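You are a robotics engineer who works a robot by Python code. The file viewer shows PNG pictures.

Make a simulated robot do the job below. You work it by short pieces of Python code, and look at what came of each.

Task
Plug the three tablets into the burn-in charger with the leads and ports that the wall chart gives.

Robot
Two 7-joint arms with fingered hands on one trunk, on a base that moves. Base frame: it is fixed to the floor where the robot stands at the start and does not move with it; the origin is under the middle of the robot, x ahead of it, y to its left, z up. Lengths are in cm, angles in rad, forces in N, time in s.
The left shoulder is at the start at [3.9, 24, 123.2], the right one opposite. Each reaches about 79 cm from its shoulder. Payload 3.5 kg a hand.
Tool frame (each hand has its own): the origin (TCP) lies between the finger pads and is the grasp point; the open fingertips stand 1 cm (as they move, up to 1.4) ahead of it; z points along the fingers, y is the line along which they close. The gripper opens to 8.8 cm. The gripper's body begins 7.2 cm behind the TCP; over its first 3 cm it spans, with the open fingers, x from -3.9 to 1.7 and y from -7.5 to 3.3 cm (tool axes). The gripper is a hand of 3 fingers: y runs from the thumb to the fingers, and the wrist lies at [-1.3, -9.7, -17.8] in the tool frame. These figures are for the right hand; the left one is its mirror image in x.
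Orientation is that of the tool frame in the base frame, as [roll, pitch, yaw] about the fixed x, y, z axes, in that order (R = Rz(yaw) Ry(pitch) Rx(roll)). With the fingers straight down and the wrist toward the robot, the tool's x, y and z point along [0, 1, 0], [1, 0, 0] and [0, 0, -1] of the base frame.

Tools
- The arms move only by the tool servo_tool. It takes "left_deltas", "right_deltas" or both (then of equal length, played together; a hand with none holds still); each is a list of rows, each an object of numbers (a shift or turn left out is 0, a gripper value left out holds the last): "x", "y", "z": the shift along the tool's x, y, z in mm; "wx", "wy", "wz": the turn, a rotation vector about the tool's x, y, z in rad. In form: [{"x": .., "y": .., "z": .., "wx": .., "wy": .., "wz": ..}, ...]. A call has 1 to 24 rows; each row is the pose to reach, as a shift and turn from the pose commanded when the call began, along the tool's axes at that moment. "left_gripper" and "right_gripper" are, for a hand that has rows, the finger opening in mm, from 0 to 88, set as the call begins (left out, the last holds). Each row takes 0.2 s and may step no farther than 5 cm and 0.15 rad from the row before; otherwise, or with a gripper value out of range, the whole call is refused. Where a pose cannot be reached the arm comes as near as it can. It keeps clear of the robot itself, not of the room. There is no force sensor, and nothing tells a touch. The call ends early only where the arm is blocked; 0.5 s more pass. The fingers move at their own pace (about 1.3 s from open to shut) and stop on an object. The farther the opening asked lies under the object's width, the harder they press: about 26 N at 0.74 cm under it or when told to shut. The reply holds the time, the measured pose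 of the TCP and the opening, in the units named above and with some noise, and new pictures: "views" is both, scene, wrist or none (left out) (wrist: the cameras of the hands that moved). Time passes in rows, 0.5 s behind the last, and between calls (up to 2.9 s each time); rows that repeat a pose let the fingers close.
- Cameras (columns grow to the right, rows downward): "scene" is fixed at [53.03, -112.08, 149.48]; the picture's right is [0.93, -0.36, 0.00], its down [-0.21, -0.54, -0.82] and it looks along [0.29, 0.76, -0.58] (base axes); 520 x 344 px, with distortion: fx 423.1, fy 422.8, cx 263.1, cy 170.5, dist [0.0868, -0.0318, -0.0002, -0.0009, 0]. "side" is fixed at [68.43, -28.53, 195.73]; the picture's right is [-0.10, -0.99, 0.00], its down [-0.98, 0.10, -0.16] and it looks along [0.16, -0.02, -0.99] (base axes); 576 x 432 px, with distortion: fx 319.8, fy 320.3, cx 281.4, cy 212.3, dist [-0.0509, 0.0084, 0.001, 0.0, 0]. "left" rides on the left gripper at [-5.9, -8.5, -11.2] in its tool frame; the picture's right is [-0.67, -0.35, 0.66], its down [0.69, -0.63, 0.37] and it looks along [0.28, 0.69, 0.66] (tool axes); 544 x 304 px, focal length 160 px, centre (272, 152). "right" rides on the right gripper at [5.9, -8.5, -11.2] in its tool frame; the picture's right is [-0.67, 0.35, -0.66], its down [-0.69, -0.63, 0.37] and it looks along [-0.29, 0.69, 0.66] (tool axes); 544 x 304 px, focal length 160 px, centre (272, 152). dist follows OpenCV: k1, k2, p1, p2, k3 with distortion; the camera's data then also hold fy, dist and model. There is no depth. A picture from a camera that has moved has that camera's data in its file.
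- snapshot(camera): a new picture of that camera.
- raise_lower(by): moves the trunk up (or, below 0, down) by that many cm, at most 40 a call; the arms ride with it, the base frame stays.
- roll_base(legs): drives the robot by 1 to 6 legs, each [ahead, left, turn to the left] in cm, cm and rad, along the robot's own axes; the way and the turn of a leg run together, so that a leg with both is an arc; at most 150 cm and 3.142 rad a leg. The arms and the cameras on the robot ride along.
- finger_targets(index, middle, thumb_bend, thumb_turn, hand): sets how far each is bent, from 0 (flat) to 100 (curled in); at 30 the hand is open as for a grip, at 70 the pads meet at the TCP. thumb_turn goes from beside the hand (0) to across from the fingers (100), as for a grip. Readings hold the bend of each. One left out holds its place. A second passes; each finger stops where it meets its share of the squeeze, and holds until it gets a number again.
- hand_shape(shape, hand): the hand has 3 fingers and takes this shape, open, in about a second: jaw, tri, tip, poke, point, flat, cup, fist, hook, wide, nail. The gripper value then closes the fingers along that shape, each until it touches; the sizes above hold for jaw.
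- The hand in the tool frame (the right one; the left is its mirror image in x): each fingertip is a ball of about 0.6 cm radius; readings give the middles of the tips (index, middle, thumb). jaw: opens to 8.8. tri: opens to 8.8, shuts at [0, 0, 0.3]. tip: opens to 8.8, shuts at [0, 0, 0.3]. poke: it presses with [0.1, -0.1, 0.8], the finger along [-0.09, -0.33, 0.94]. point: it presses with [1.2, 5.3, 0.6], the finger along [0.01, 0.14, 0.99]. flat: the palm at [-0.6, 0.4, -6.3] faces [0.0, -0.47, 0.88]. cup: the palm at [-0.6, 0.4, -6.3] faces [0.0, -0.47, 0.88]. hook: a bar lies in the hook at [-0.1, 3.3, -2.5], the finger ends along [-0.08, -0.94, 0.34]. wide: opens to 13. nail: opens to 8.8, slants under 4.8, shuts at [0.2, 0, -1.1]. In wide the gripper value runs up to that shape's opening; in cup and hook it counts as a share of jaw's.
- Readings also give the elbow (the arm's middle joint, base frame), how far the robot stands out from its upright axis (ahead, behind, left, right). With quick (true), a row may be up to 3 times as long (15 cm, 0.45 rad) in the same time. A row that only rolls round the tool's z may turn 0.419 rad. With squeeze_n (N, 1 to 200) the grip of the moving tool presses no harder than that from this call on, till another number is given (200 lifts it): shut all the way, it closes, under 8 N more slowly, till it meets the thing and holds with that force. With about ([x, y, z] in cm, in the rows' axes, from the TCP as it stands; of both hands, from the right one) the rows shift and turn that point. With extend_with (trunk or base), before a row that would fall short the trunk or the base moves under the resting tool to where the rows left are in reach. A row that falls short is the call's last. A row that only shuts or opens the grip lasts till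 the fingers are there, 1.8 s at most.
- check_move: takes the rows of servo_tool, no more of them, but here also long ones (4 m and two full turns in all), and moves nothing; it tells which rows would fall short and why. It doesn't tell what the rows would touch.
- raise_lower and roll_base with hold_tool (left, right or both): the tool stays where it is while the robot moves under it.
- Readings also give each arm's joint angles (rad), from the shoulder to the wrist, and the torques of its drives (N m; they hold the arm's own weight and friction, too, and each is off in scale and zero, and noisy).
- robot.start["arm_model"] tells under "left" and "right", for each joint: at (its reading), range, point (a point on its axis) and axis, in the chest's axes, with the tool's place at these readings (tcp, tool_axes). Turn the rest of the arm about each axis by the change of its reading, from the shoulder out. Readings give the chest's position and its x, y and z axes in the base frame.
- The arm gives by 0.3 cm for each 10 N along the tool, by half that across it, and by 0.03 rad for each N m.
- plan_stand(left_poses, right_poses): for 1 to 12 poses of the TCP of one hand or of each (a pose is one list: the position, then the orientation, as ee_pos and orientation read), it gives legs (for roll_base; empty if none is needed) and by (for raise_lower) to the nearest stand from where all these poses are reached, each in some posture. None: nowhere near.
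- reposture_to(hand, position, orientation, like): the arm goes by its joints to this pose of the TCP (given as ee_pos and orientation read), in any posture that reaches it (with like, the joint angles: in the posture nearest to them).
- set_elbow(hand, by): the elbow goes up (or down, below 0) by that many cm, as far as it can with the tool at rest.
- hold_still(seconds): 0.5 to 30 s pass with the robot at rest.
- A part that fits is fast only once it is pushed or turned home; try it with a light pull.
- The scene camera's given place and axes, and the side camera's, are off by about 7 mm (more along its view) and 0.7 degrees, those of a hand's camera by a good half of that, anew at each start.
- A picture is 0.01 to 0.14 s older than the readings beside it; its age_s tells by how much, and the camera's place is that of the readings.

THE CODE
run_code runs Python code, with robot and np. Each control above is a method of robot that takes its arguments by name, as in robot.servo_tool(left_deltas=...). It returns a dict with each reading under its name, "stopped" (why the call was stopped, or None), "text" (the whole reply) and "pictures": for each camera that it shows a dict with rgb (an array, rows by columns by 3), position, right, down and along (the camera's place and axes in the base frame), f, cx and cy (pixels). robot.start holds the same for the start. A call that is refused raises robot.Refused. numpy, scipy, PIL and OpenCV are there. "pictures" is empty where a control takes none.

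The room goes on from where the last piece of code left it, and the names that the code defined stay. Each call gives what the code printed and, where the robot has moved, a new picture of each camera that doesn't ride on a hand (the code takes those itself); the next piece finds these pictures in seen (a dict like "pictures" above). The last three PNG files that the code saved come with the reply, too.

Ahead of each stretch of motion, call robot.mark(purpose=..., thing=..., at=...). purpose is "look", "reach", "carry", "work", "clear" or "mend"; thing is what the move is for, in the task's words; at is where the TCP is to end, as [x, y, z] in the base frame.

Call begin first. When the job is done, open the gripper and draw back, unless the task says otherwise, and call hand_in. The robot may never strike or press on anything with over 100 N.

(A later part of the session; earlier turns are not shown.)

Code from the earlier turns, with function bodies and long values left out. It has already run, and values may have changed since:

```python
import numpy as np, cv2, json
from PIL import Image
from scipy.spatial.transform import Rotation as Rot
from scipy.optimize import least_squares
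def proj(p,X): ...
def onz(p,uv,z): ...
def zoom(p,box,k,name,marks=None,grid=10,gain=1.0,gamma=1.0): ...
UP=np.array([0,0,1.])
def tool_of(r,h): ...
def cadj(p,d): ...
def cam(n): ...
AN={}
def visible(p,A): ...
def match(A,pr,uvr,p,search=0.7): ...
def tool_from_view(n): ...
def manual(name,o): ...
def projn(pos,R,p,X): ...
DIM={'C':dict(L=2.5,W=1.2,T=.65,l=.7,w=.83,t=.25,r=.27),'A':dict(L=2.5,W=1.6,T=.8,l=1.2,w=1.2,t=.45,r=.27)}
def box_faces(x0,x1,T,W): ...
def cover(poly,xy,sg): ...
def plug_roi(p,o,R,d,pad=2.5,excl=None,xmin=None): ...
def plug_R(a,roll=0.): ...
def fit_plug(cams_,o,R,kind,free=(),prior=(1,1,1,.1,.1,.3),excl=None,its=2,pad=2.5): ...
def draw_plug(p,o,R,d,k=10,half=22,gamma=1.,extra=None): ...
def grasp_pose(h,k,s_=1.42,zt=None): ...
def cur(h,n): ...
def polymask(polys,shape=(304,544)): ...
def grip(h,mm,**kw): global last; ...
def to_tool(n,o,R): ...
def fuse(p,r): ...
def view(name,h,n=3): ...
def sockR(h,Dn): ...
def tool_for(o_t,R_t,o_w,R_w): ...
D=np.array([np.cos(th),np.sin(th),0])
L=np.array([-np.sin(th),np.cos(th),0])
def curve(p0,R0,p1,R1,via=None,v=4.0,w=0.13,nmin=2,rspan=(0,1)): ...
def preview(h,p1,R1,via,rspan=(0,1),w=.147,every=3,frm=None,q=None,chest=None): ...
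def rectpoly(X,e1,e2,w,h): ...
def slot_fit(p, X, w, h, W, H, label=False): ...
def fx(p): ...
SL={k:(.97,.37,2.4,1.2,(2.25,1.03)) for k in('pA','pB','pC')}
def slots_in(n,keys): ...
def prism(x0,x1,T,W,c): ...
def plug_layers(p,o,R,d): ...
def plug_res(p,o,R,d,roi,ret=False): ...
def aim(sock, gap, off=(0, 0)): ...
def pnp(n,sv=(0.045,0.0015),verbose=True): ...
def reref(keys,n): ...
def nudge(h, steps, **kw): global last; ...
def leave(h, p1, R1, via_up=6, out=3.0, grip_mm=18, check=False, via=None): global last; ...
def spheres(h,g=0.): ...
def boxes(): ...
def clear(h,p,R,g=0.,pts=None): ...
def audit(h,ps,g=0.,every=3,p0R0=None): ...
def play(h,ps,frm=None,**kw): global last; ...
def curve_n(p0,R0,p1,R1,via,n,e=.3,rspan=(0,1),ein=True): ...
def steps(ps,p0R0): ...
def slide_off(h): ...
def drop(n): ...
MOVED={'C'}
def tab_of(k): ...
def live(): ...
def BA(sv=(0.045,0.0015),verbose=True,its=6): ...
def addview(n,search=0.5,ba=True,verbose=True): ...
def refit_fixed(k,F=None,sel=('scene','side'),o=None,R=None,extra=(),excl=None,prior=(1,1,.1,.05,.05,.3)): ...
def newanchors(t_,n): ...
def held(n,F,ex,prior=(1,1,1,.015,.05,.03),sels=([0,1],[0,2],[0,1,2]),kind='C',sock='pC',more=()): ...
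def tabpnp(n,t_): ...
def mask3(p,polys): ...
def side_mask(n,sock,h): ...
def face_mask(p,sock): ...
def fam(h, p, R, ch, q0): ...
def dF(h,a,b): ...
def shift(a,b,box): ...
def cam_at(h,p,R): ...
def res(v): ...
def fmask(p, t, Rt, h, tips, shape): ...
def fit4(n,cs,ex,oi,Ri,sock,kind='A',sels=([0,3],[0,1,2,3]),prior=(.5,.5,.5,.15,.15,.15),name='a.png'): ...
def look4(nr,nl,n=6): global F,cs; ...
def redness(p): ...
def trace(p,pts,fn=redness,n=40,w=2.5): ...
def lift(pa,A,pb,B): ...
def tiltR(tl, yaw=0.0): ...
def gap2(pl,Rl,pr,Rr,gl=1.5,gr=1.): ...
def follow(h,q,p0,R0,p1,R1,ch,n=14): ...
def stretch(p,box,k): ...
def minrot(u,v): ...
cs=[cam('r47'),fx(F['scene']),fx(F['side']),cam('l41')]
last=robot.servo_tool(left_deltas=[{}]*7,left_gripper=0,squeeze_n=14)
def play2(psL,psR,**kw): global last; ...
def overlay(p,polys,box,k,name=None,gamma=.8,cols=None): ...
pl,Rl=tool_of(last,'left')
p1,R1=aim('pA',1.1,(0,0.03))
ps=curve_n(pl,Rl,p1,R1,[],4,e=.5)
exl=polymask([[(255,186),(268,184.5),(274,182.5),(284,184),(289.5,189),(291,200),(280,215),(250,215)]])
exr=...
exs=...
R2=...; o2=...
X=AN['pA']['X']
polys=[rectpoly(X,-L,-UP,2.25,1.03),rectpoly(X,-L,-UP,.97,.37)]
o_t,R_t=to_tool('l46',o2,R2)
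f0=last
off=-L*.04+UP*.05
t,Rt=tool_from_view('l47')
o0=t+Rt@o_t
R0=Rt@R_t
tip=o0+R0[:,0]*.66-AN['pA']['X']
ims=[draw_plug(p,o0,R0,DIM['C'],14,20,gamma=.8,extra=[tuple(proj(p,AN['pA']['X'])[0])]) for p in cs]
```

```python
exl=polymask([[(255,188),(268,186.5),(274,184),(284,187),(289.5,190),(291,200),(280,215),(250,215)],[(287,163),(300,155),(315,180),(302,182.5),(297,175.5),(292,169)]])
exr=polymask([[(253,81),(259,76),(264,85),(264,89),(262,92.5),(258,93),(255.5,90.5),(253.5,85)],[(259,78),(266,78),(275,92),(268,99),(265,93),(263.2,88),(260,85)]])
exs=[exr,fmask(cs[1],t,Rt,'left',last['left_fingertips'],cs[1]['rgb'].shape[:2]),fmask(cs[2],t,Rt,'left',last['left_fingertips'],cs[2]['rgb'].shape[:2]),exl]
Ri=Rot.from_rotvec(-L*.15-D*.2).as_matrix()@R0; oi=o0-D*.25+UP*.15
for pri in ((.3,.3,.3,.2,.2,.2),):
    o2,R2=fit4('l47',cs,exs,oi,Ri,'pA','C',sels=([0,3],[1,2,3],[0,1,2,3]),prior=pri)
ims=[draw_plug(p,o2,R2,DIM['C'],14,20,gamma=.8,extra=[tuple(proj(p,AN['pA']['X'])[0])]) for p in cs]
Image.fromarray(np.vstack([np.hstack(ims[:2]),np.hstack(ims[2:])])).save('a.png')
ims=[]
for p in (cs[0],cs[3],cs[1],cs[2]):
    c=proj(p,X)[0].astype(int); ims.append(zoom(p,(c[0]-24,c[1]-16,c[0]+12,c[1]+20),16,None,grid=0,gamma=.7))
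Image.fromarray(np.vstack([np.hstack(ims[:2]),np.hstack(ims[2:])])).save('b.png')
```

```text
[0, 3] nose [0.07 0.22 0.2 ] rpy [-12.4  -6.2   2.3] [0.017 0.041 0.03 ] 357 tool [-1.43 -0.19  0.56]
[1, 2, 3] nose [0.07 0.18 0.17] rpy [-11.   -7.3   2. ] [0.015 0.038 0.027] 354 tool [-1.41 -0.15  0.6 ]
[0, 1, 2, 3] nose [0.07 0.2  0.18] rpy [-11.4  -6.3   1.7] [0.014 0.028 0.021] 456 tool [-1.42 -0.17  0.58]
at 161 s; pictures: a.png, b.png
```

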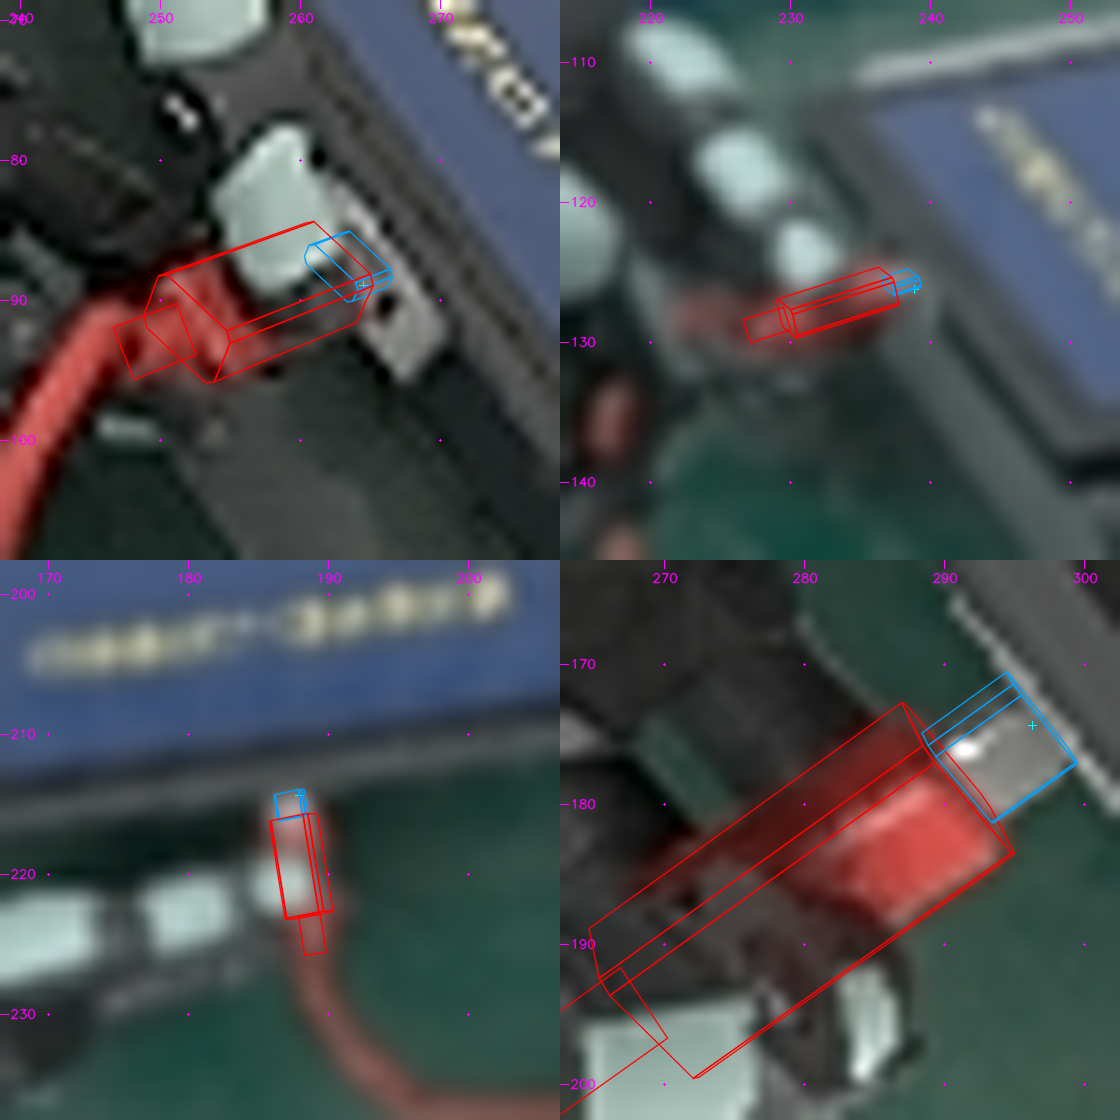

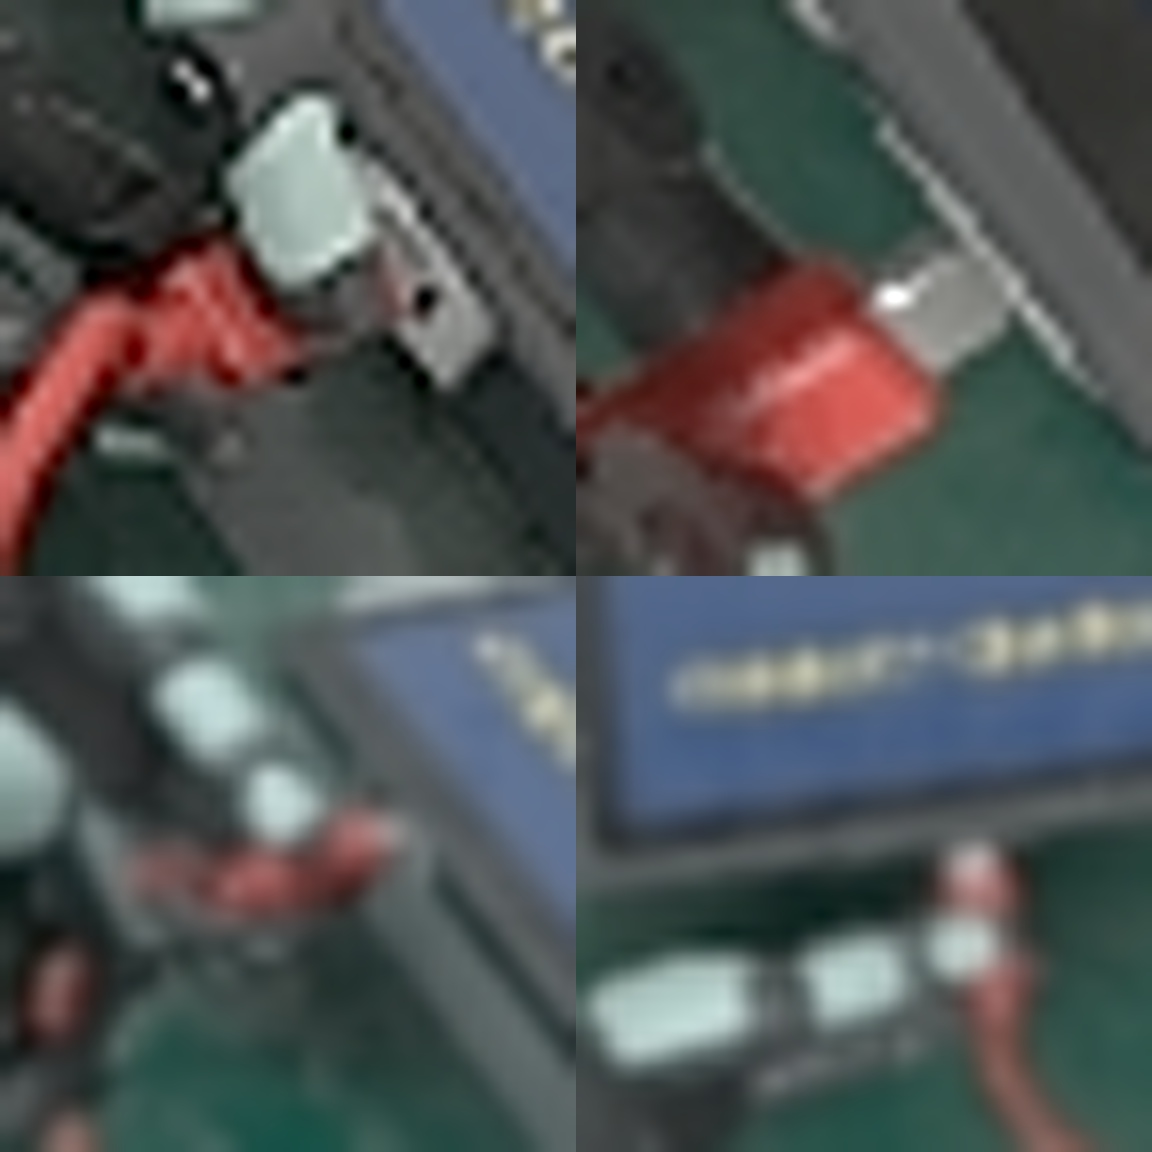

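```python
robot.mark(purpose='mend',thing='red lead small plug into tablet A',at=[float(x) for x in tool_of(last,'left')[0]-D*.6])
nudge('left',[-D*.35,-D*.62-L*.12])
look4('r54','l48',6)
t,Rt=tool_from_view('l48'); o0=t+Rt@o_t; R0=Rt@R_t
tip=o0+R0[:,0]*.66-AN['pA']['X']; print('rigid nose',np.array([tip@D,tip@L,tip[2]]).round(2), dF('left',f0,last))
ims=[draw_plug(p,o0,R0,DIM['C'],14,20,gamma=.8,extra=[tuple(proj(p,AN['pA']['X'])[0])]) for p in cs]
Image.fromarray(np.vstack([np.hstack(ims[:2]),np.hstack(ims[2:])])).save('a.png')
ims=[]
for p in (cs[0],cs[3],cs[1],cs[2]):
    c=proj(p,X)[0].astype(int); ims.append(zoom(p,(c[0]-24,c[1]-16,c[0]+12,c[1]+20),16,None,grid=0,gamma=.7))
Image.fromarray(np.vstack([np.hstack(ims[:2]),np.hstack(ims[2:])])).save('b.png')
```

```text
t 162.1 stopped None left [87.43, 3.23, 82.71] [-1.696, 0.154, -2.833] gap 0.26 tips [[-0.4, 0.64, 0.29], [0.88, 0.53, 0.38], [-0.01, -0.81, 0.19]] 
  q [0.862, 0.721, -0.756, 1.66, 1.477, -1.021, 2.873] tau [11.45, 4.11, 4.75, 2.8, 0.14, 0.39, -0.02] elbow [58.49, 38.11, 93.86] chest [33.34, -0.65, 110.87]
  moved ahead -0.33 left -0.03 up 0.04
  dF ahead -7.8 left 0.7 up -0.9 [-1.94 -1.26 -2.41  1.32  0.78 -0.77 -0.22]
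  fk moved ahead -0.40 left -0.29 up 0.11
rigid nose [-0.06 -0.02  0.08] [ 1.5 -2.2 -0.6]
at 162 s; pictures: scene, side, a.png, b.png
```

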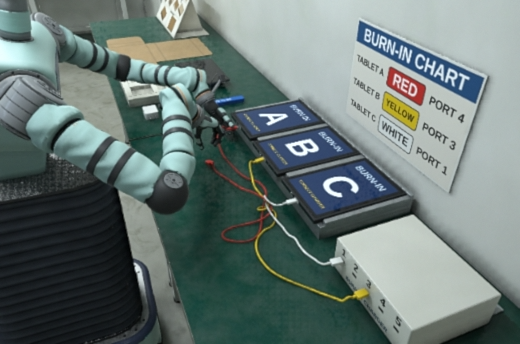

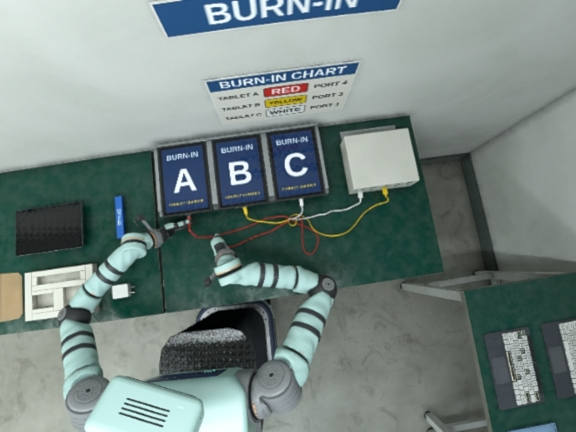

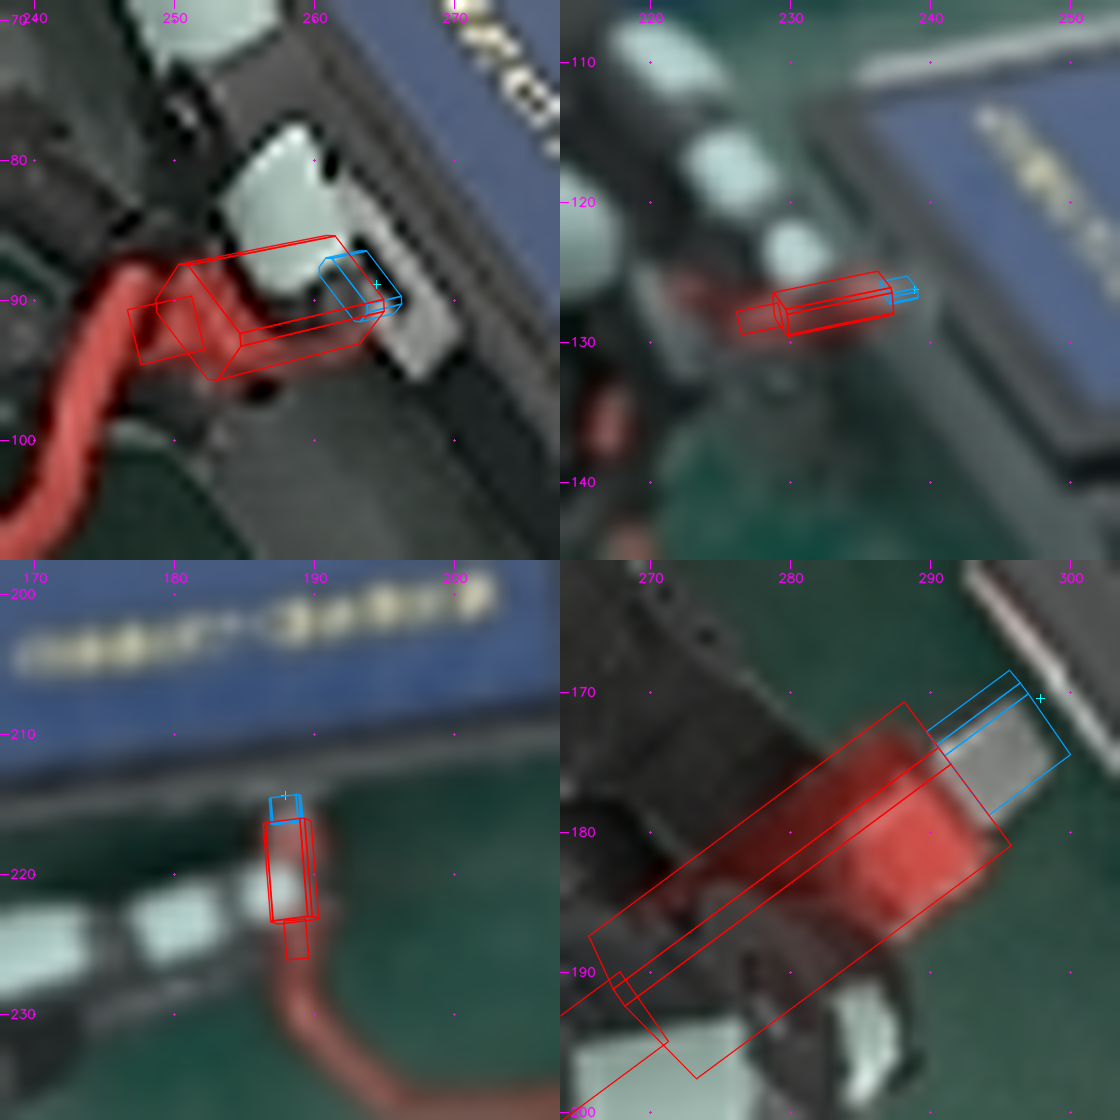

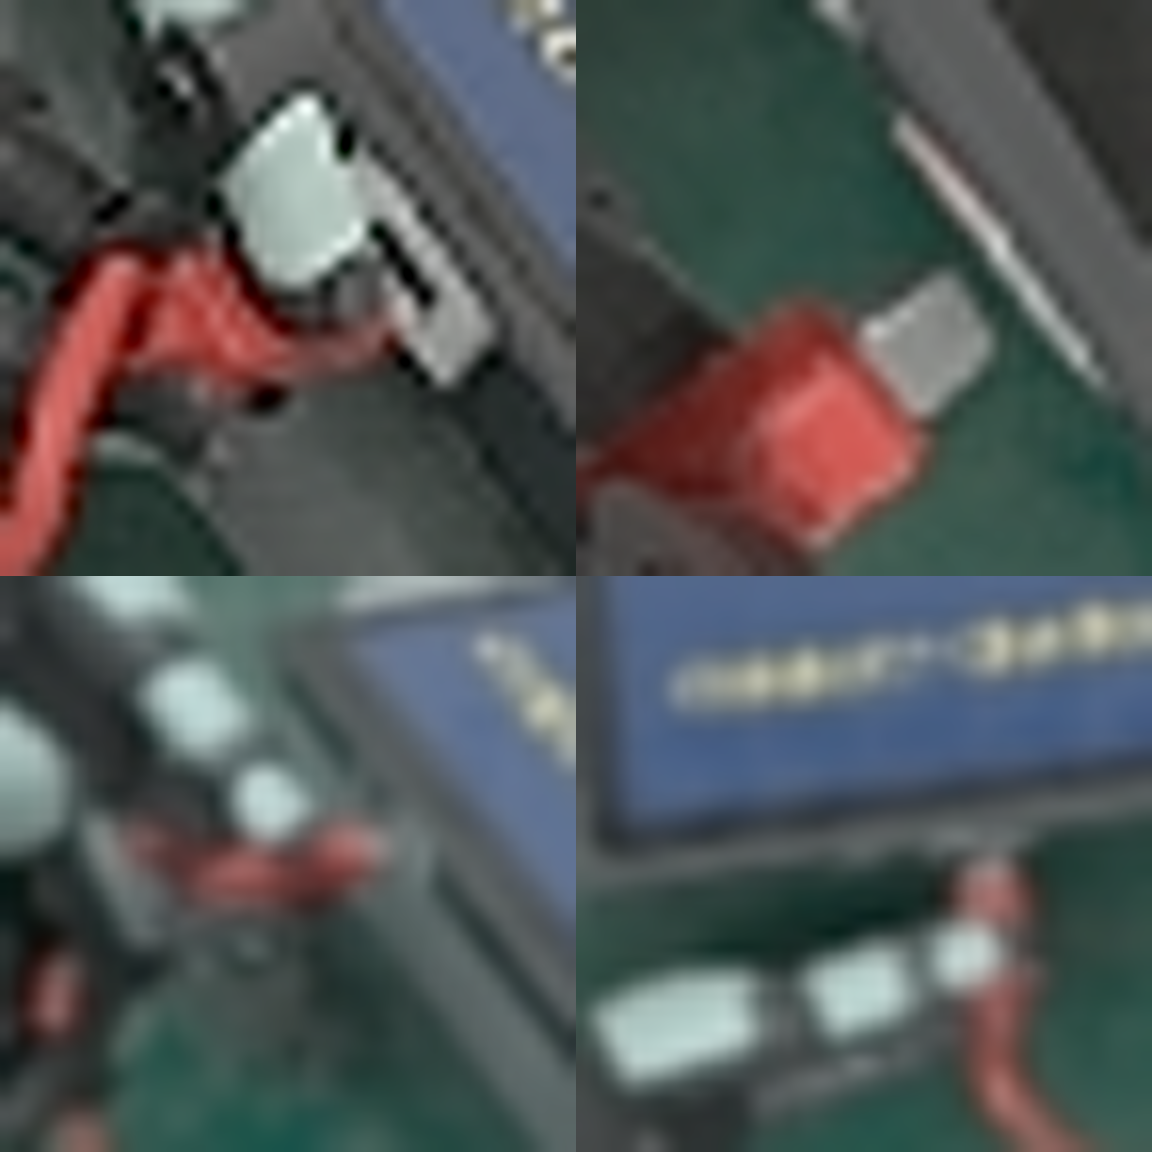

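```python
exl=polymask([[(255,187),(268,185),(274,183),(284,185.5),(289.5,190),(291,200),(280,215),(250,215)],[(290,160),(300,152),(315,178),(303,179),(298,171.5),(294,166)]])
exr=polymask([[(252,81),(259,76),(263,85),(263.5,89),(261.5,92.5),(257.5,93),(255,90.5),(252.5,85)],[(259,78),(266,78),(275,92),(268,99),(265,93),(263.8,88),(260,85)]])
exs=[exr,fmask(cs[1],t,Rt,'left',last['left_fingertips'],cs[1]['rgb'].shape[:2]),fmask(cs[2],t,Rt,'left',last['left_fingertips'],cs[2]['rgb'].shape[:2]),exl]
oi=o0-D*.15
for pri in ((.3,.3,.3,.15,.1,.1),):
    o2,R2=fit4('l48',cs,exs,oi,R0,'pA','C',sels=([0,3],[1,3],[2,3],[1,2,3],[0,1,2,3]),prior=pri)
ims=[draw_plug(p,o2,R2,DIM['C'],14,20,gamma=.8,extra=[tuple(proj(p,AN['pA']['X'])[0])]) for p in cs]
Image.fromarray(np.vstack([np.hstack(ims[:2]),np.hstack(ims[2:])])).save('a.png')
def labelpolys(X,th=.12): return [rectpoly(X,-L,-UP,2.25,1.03),rectpoly(X,-L,-UP,.97,.37),rectpoly(X+D*th,-L,-UP,2.25,1.03)]
ims=[]
for p in (cs[0],cs[3],cs[1],cs[2]):
    c=proj(p,X)[0].astype(int); ims.append(overlay(p,labelpolys(X),(c[0]-14,c[1]-14,c[0]+14,c[1]+14),20,gamma=.7))
Image.fromarray(np.vstack([np.hstack(ims[:2]),np.hstack(ims[2:])])).save('b.png')
print(MOVED)
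for n in ('l45','l46','l48','r51','r54'):
    p=cam(n); out=[]
    for k in [k for k in AN if k.startswith(('sA','letA'))]:
        A=AN[k]
        if A['ref'] is None or not visible(p,A): continue
        rn,uvr=A['ref']; uv,sc=match(A,cam(rn),uvr,p,.6)
        if sc>.85:
            d=onz(p,uv,A['X'][2])-A['X']; out.append((k,round(d@D,2),round(d@L,2)))
    print(n,[(a,float(b),float(c)) for a,b,c in out])
```

```text
[0, 3] nose [-0.2  -0.22 -0.06] rpy [-3.8  3.1 -3.4] [0.011 0.033 0.034] 370 tool [-1.37  0.08  0.85]
[1, 3] nose [-0.19 -0.12  0.03] rpy [-3.5  0.  -0.8] [0.011 0.045 0.046] 284 tool [-1.41  0.04  0.79]
[2, 3] nose [-0.2  -0.13  0.01] rpy [-3.5  1.9 -2.3] [0.012 0.058 0.059] 294 tool [-1.4   0.03  0.77]
[1, 2, 3] nose [-0.2  -0.13  0.02] rpy [-3.1  0.7 -1.5] [0.011 0.042 0.044] 336 tool [-1.41  0.04  0.78]
[0, 1, 2, 3] nose [-0.2  -0.15  0.  ] rpy [-3.   1.5 -2.3] [0.011 0.027 0.028] 473 tool [-1.4   0.05  0.79]
{'A', 'C', 'B'}
l45 [('sA3', 0.05, 0.02), ('sAt0', 0.08, -0.65), ('sAt1', 0.06, -0.06), ('sAt2', 0.03, 0.01), ('sAt3', 0.07, 0.02), ('sAt4', 0.06, 0.04), ('sAl1', 0.03, 0.02), ('sAl3', -0.05, -0.01), ('sAu0', 0.06, -0.02), ('sAu1', 0.06, -0.01), ('sAu2', 0.07, 0.02), ('sAu3', 0.06, 0.03), ('sAu4', 0.06, 0.04)]
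l46 [('sA1', -0.16, 0.05), ('sA3', -0.05, 0.02), ('sAt0', -0.01, -0.66), ('sAt1', -0.04, -0.06), ('sAt2', -0.05, 0.01), ('sAt3', -0.03, 0.02), ('sAt4', -0.04, 0.05), ('sAl0', -0.06, -0.02), ('sAl1', -0.09, 0.04), ('sAl3', -0.22, 0.01), ('sAu0', -0.04, -0.03), ('sAu1', -0.04, -0.02), ('sAu2', -0.03, 0.01), ('sAu3', -0.03, 0.03), ('sAu4', -0.03, 0.04)]
l48 [('sA1', 0.18, -0.09), ('sA3', 0.12, -0.08), ('sAt1', 0.14, -0.11), ('sAt2', 0.14, -0.06), ('sAt3', 0.14, -0.07), ('sAt4', 0.14, -0.07), ('sAl0', 0.15, -0.07), ('sAl1', 0.17, -0.05), ('sAl3', 0.05, -0.1), ('sAu0', 0.14, -0.07), ('sAu1', 0.14, -0.07), ('sAu2', 0.15, -0.06), ('sAu3', 0.14, -0.07), ('sAu4', 0.14, -0.07)]
r51 [('letA', 0.11, -0.14), ('sA0', 0.16, -0.13), ('sA1', 0.14, -0.13), ('sA2', 0.1, -0.12), ('sA3', 0.07, -0.15), ('sAt1', 0.1, -0.19), ('sAt2', 0.03, -0.12), ('sAt3', 0.06, -0.15), ('sAt4', 0.06, -0.17), ('sAl0', 0.11, -0.14), ('sAl1', 0.09, -0.14), ('sAl2', 0.04, -0.16), ('sAl3', 0.02, -0.14), ('sAu0', 0.09, -0.15), ('sAu1', 0.1, -0.15), ('sAu2', 0.09, -0.12), ('sAu3', 0.08, -0.15), ('sAu4', 0.08, -0.17)]
r54 [('letA', 0.26, -0.06), ('sA0', 0.32, -0.04), ('sA1', 0.31, -0.06), ('sA3', 0.16, -0.08), ('sAt1', 0.17, -0.1), ('sAt2', 0.14, -0.06), ('sAt3', 0.16, -0.08), ('sAt4', 0.14, -0.1), ('sAl0', 0.23, -0.05), ('sAl1', 0.24, -0.06), ('sAl2', 0.18, -0.08), ('sAl3', 0.19, -0.05), ('sAu0', 0.17, -0.06), ('sAu1', 0.17, -0.07), ('sAu2', 0.21, -0.05), ('sAu3', 0.19, -0.07), ('sAu4', 0.18, -0.1)]
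at 162 s; pictures: a.png, b.png
```

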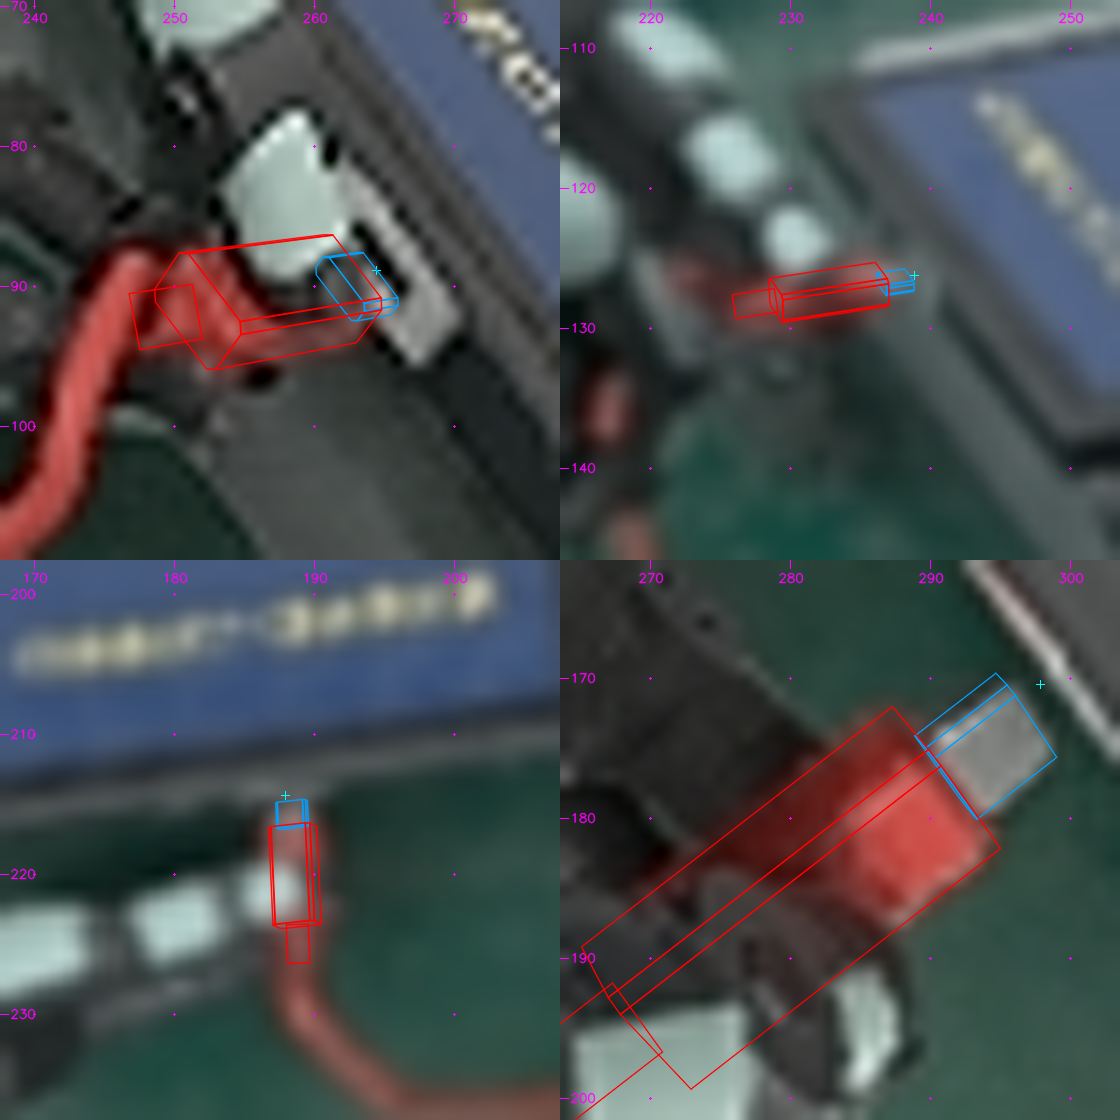

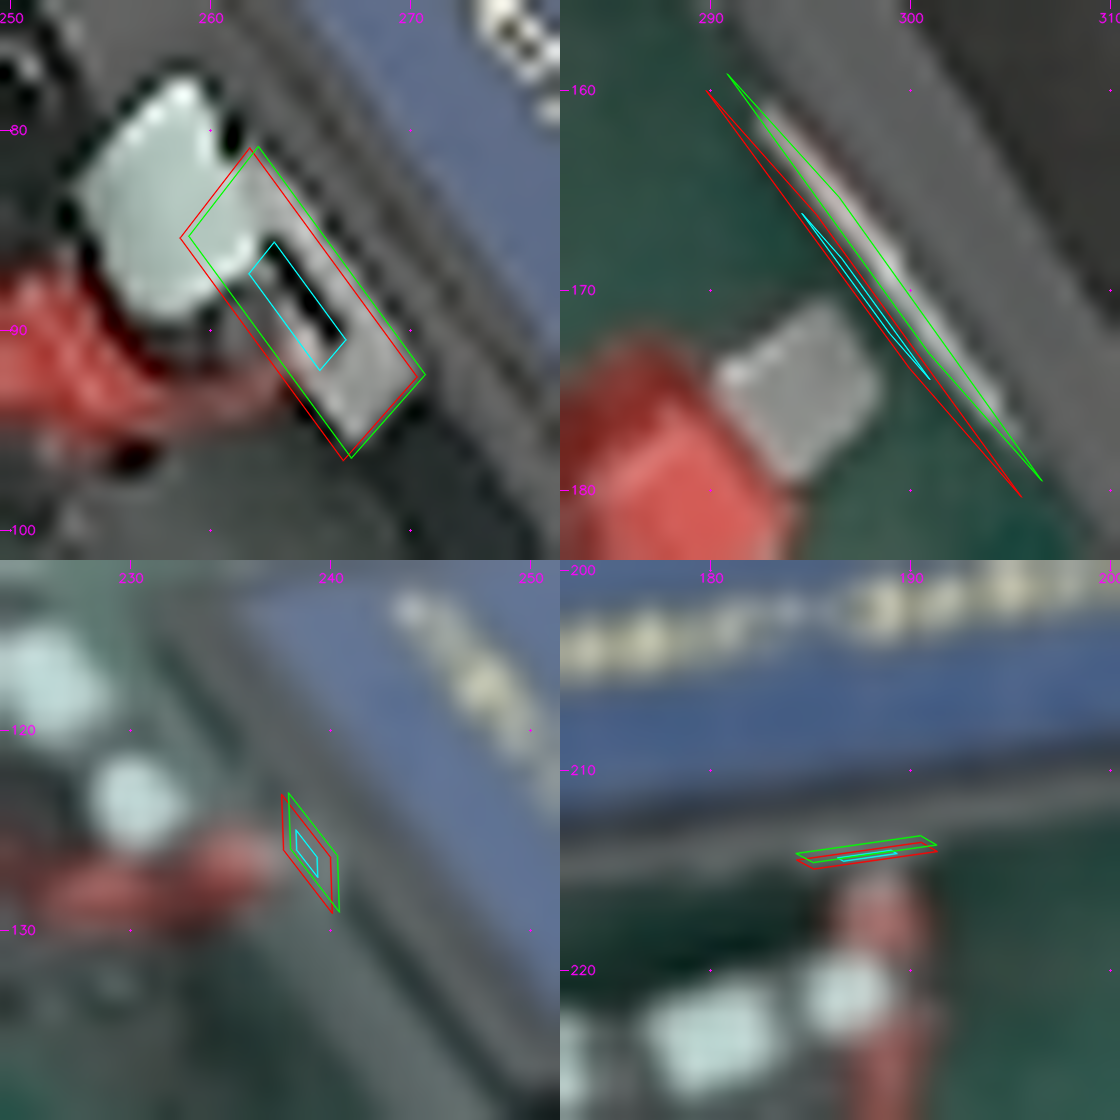

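```python
AN['pA']['X']=AN['pA']['X']+L*0.15   # back in the tablet's own frame
def reg(p,tab,extra=(),sv=(.2,.2,.05,.0015,.0015,.004),thr=.85,search=.6,verbose=True):
    ks=[];uvs=[]
    for k in [k for k in AN if k.startswith(('s'+tab,'let'+tab))]:
        A=AN[k]
        if A['ref'] is None or not visible(p,A): continue
        rn,uvr=A['ref']; uv,sc=match(A,cam(rn),uvr,p,search)
        if sc>thr: ks.append(k); uvs.append(uv)
    Xs=[AN[k]['X'] for k in ks]+[e[0] for e in extra]; uvs=uvs+[e[1] for e in extra]
    Xs=np.array(Xs); uvs=np.array(uvs); sv=np.array(sv)
    f=lambda v:np.r_[(proj(cadj(p,v),Xs)-uvs).ravel()/.25,v/sv]
    r=least_squares(f,np.zeros(6),loss='cauchy',x_scale=[.05]*3+[.002]*3)
    if verbose: print(p['hand'],len(ks),r.x.round(4),(np.linalg.norm(r.fun[:-6].reshape(-1,2),axis=1)*.25).round(2))
    return cadj(p,r.x)
cr=[reg(p,'A',sv=(.15,.15,.15,.0015,.0015,.0015) if p['hand'] in('left','right') else (.2,.2,.2,1e-5,1e-5,1e-5)) for p in cs]
X=AN['pA']['X']
for a,b in zip(cs,cr): print(a['hand'],(b['position']-a['position']).round(2))
ims=[]
for p in (cr[0],cr[3],cr[1],cr[2]):
    c=proj(p,X)[0].astype(int); ims.append(overlay(p,labelpolys(X),(c[0]-14,c[1]-14,c[0]+14,c[1]+14),20,gamma=.7))
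Image.fromarray(np.vstack([np.hstack(ims[:2]),np.hstack(ims[2:])])).save('b.png')
for n in ('r51','r52','l45'):
    p=reg(cam(n),'A',sv=(.15,.15,.15,.0015,.0015,.0015)); uv,Xc,wh=slot_fit(p,X,*SL['pA']); d=Xc-X; print(n,'slot L %.2f up %.2f'%(d@L,d[2]),wh)
```

```text
right 17 [-0.1184 -0.0358 -0.0221  0.0002  0.0004 -0.    ] [0.08 0.07 0.08 0.04 0.19 0.13 0.04 0.1  0.06 0.1  0.09 0.14 0.04 0.03
 0.11 0.03 0.09]
scene 19 [-0.0739 -0.0421  0.0005 -0.      0.      0.    ] [0.14 0.18 0.05 0.45 0.45 0.72 0.34 0.18 0.81 0.88 0.17 0.11 0.12 0.12
 1.27 0.07 0.42 0.98 1.06]
side 17 [-0.066   0.0606 -0.0282  0.      0.      0.    ] [0.06 0.1  0.09 0.08 0.14 2.06 0.59 0.41 0.46 0.04 0.08 0.15 0.17 0.6
 0.06 0.45 0.59]
left 14 [-0.1391  0.0379 -0.0257  0.0002  0.      0.0002] [0.05 0.21 0.4  0.12 0.04 0.04 0.03 0.33 1.28 0.02 0.01 0.11 0.04 0.04]
right [-0.07  0.1  -0.04]
scene [-0.06  0.05  0.03]
side [-0.06  0.07  0.02]
left [-0.13  0.06 -0.01]
right 18 [-0.1213 -0.0938 -0.0325 -0.0001  0.0002  0.0001] [0.03 0.07 0.07 0.13 0.04 0.27 0.25 0.05 0.1  0.05 0.04 0.08 0.14 0.07
 0.1  0.13 0.01 0.13]
r51 slot L -0.00 up 0.01 (np.float64(1.02), np.float64(0.37))
right 19 [-0.1244 -0.0954 -0.0353  0.0002  0.0003  0.0002] [0.07 0.07 0.1  0.12 0.09 2.87 0.22 0.12 0.03 0.15 0.08 0.04 0.07 0.15
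 0.04 0.07 0.06 0.02 0.08]
r52 slot L 0.02 up -0.01 (np.float64(1.02), np.float64(0.36))
left 13 [-0.1245  0.0672 -0.1205 -0.0003 -0.0004  0.0002] [0.17 7.8  0.37 0.36 0.12 0.04 0.21 0.33 0.15 0.05 0.13 0.06 0.02]
l45 slot L -0.11 up -0.03 (np.float64(1.0), np.float64(0.45))
at 162 s; pictures: b.png
```

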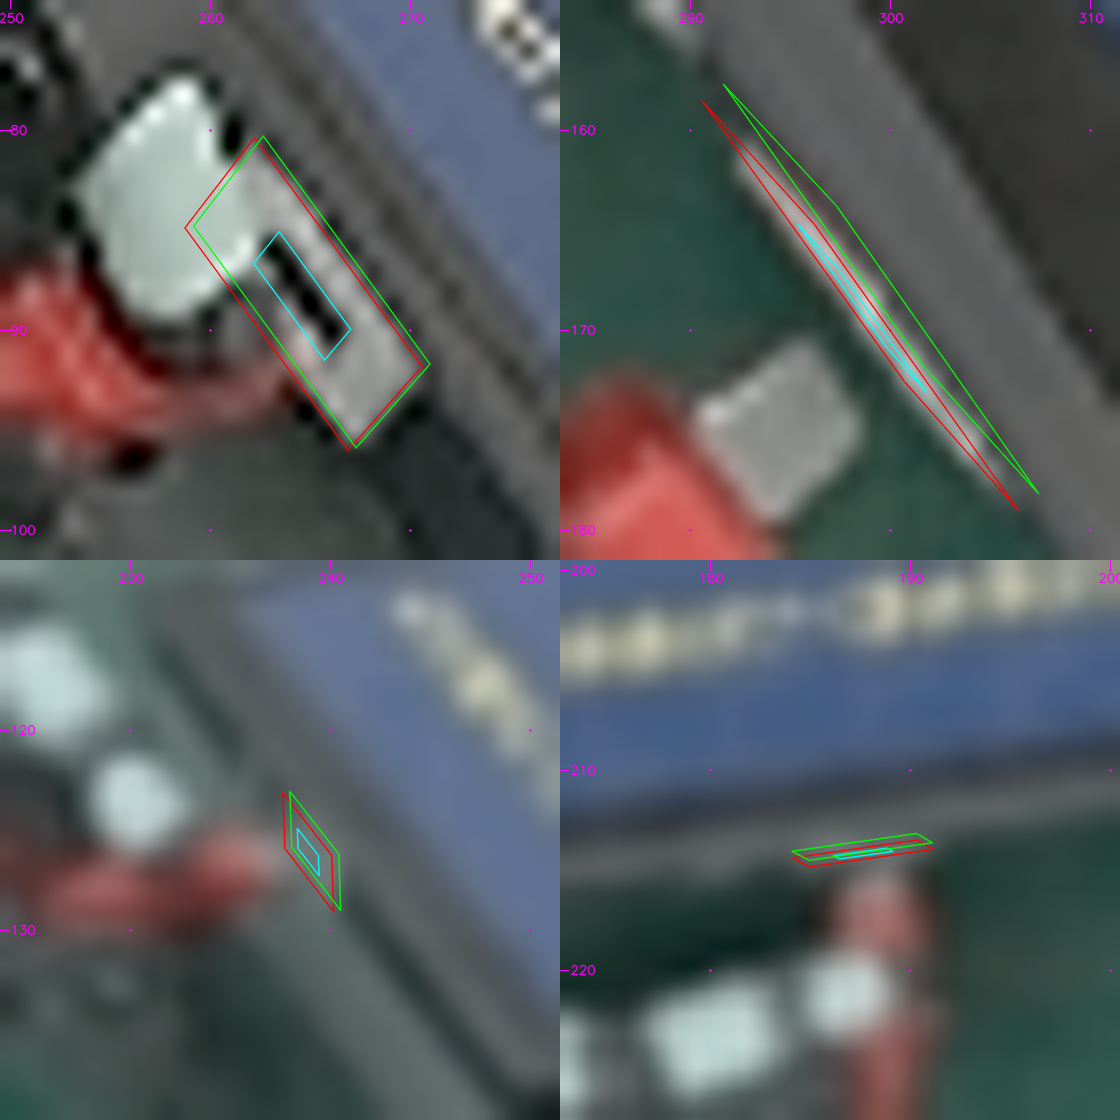

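```python
def fitr(cs,ex,oi,Ri,sock,kind,sels=([0,3],[1,2,3],[0,1,2,3]),prior=(.3,.3,.3,.15,.1,.1),name='a.png',k=14,half=20):
    for sel in sels:
        o2,R2,d,sd,c=fit_plug([cs[i] for i in sel],oi,Ri,kind,prior=prior,excl=[ex[i] for i in sel],its=4,pad=2.2)
        tip=o2+R2[:,0]*d['l']-AN[sock]['X']
        print(sel,'nose',np.array([tip@D,tip@L,tip[2]]).round(2),'rpy',np.degrees(Rot.from_matrix(R2@sockR(None,D).T).as_rotvec()).round(1),sd[:3].round(3),round(c))
    if name:
        ims=[draw_plug(p,o2,R2,d,k,half,gamma=.8,extra=[tuple(proj(p,AN[sock]['X'])[0])]) for p in cs]
        Image.fromarray(np.vstack([np.hstack(ims[:2]),np.hstack(ims[2:])]) if len(ims)==4 else np.hstack(ims)).save(name)
    return o2,R2
o3,R3=fitr(cr,exs,o2+[-.1,.06,0],R2,'pA','C',sels=([0,3],[1,3],[2,3],[1,2,3],[0,1,2,3]))
```

```text
[0, 3] nose [-0.34 -0.3  -0.07] rpy [-3.8  3.2 -3.4] [0.011 0.034 0.034] 369
[1, 3] nose [-0.32 -0.19  0.03] rpy [-3.5  0.1 -0.7] [0.011 0.045 0.045] 285
[2, 3] nose [-0.34 -0.22  0.01] rpy [-3.5  2.2 -2.5] [0.012 0.055 0.055] 295
[1, 2, 3] nose [-0.33 -0.2   0.03] rpy [-3.   0.6 -1.3] [0.011 0.041 0.041] 336
[0, 1, 2, 3] nose [-0.33 -0.22  0.01] rpy [-3.   1.7 -2.1] [0.01  0.028 0.027] 476
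at 162 s; pictures: a.png
```

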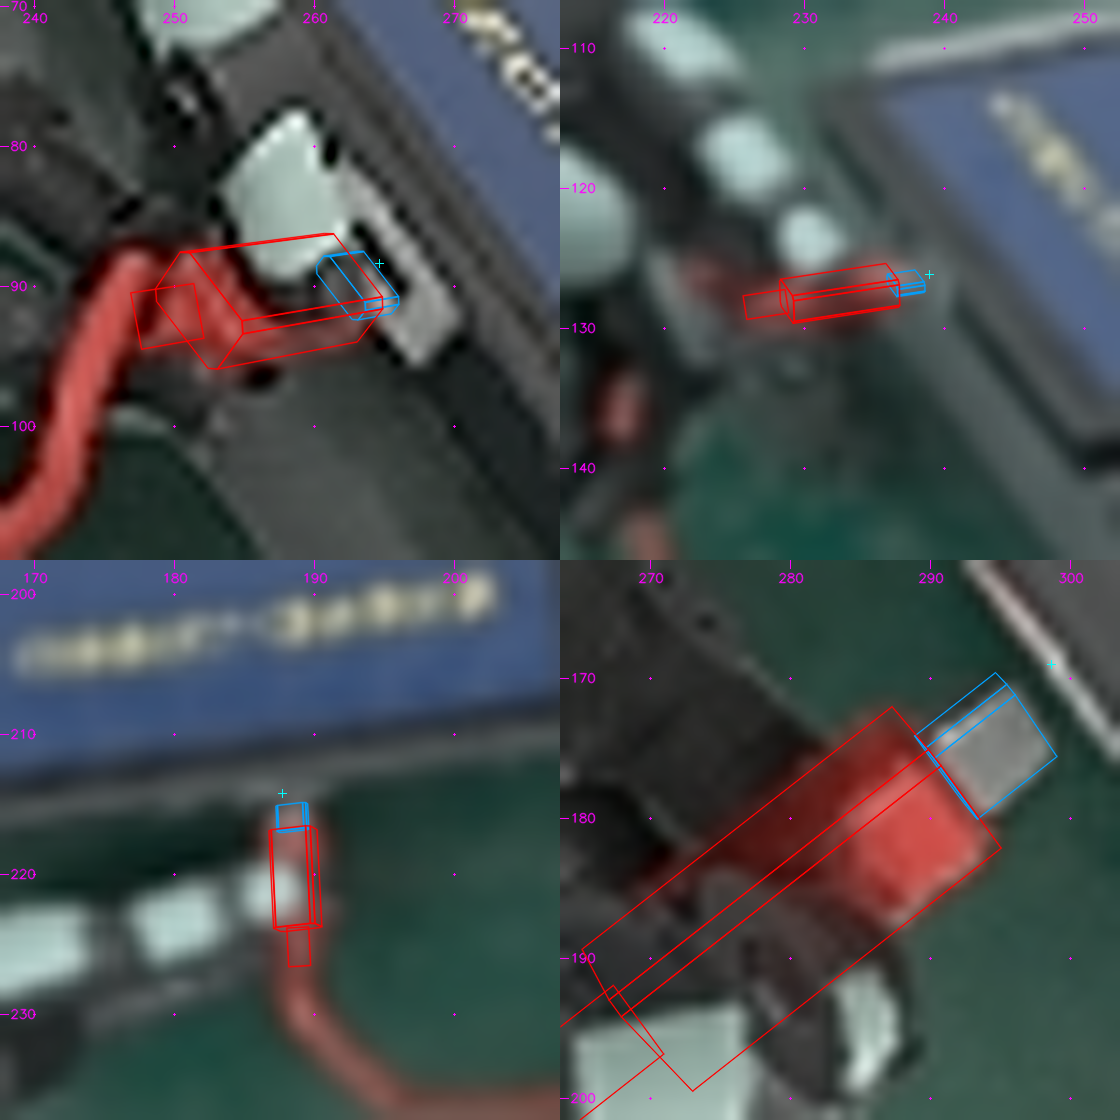

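```python
robot.mark(purpose='work',thing='red lead small plug into tablet A',at=[float(x) for x in tool_of(last,'left')[0]+D*1.0+L*.2])
off=L*.22-UP*.04+D*.05
nudge('left',[off*.6,off,off],left_gripper=0,squeeze_n=200)
look4('r55','l49',8)
SVH=(.15,.15,.15,.0015,.0015,.0015); SVF=(.2,.2,.2,1e-5,1e-5,1e-5)
def reg4(cs,tab): return [reg(p,tab,sv=SVH if p['hand'] in('left','right') else SVF,verbose=False) for p in cs]
cr=reg4(cs,'A')
t,Rt=tool_from_view('l49')
exs=[exr,fmask(cs[1],t,Rt,'left',last['left_fingertips'],cs[1]['rgb'].shape[:2]),fmask(cs[2],t,Rt,'left',last['left_fingertips'],cs[2]['rgb'].shape[:2]),exl]
o4,R4=fitr(cr,exs,o3+off,R3,'pA','C',sels=([0,3],[1,3],[2,3],[1,2,3],[0,1,2,3]))
ims=[]
for p in (cr[0],cr[3],cr[1],cr[2]):
    c=proj(p,X)[0].astype(int); ims.append(overlay(p,labelpolys(X)[:2],(c[0]-18,c[1]-12,c[0]+10,c[1]+16),20,gamma=.7))
Image.fromarray(np.vstack([np.hstack(ims[:2]),np.hstack(ims[2:])])).save('b.png')
```

```text
t 162.8 stopped None left [87.32, 3.35, 82.66] [-1.695, 0.152, -2.833] gap 0.09 tips [[-0.59, 0.46, 0.26], [1.19, 0.36, 0.17], [-0.12, -0.82, 0.2]] 
  q [0.859, 0.726, -0.754, 1.662, 1.482, -1.021, 2.869] tau [10.84, 4.29, 4.92, 2.99, 0.05, 0.38, -0.01] elbow [58.5, 38.26, 93.58] chest [33.34, -0.65, 110.87]
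  moved ahead -0.11 left 0.12 up -0.05
  dF ahead -0.4 left 0.7 up 0.0 [-0.61  0.18  0.17  0.19 -0.09 -0.01  0.01]
  fk moved ahead -0.03 left 0.22 up -0.03
[0, 3] nose [-0.23  0.05  0.18] rpy [-14.4  -1.1  -1. ] [0.015 0.021 0.02 ] 416
[1, 3] nose [-0.22  0.13  0.26] rpy [-12.7  -6.8   2.6] [0.014 0.049 0.05 ] 363
[2, 3] nose [-0.22  0.07  0.19] rpy [-13.6  -3.   -0. ] [0.014 0.048 0.046] 348
[1, 2, 3] nose [-0.22  0.09  0.23] rpy [-12.9  -4.9   1. ] [0.014 0.037 0.037] 412
[0, 1, 2, 3] nose [-0.22  0.1   0.22] rpy [-13.5  -2.4  -0.2] [0.014 0.027 0.026] 530
at 163 s; pictures: scene, side, a.png, b.png
```

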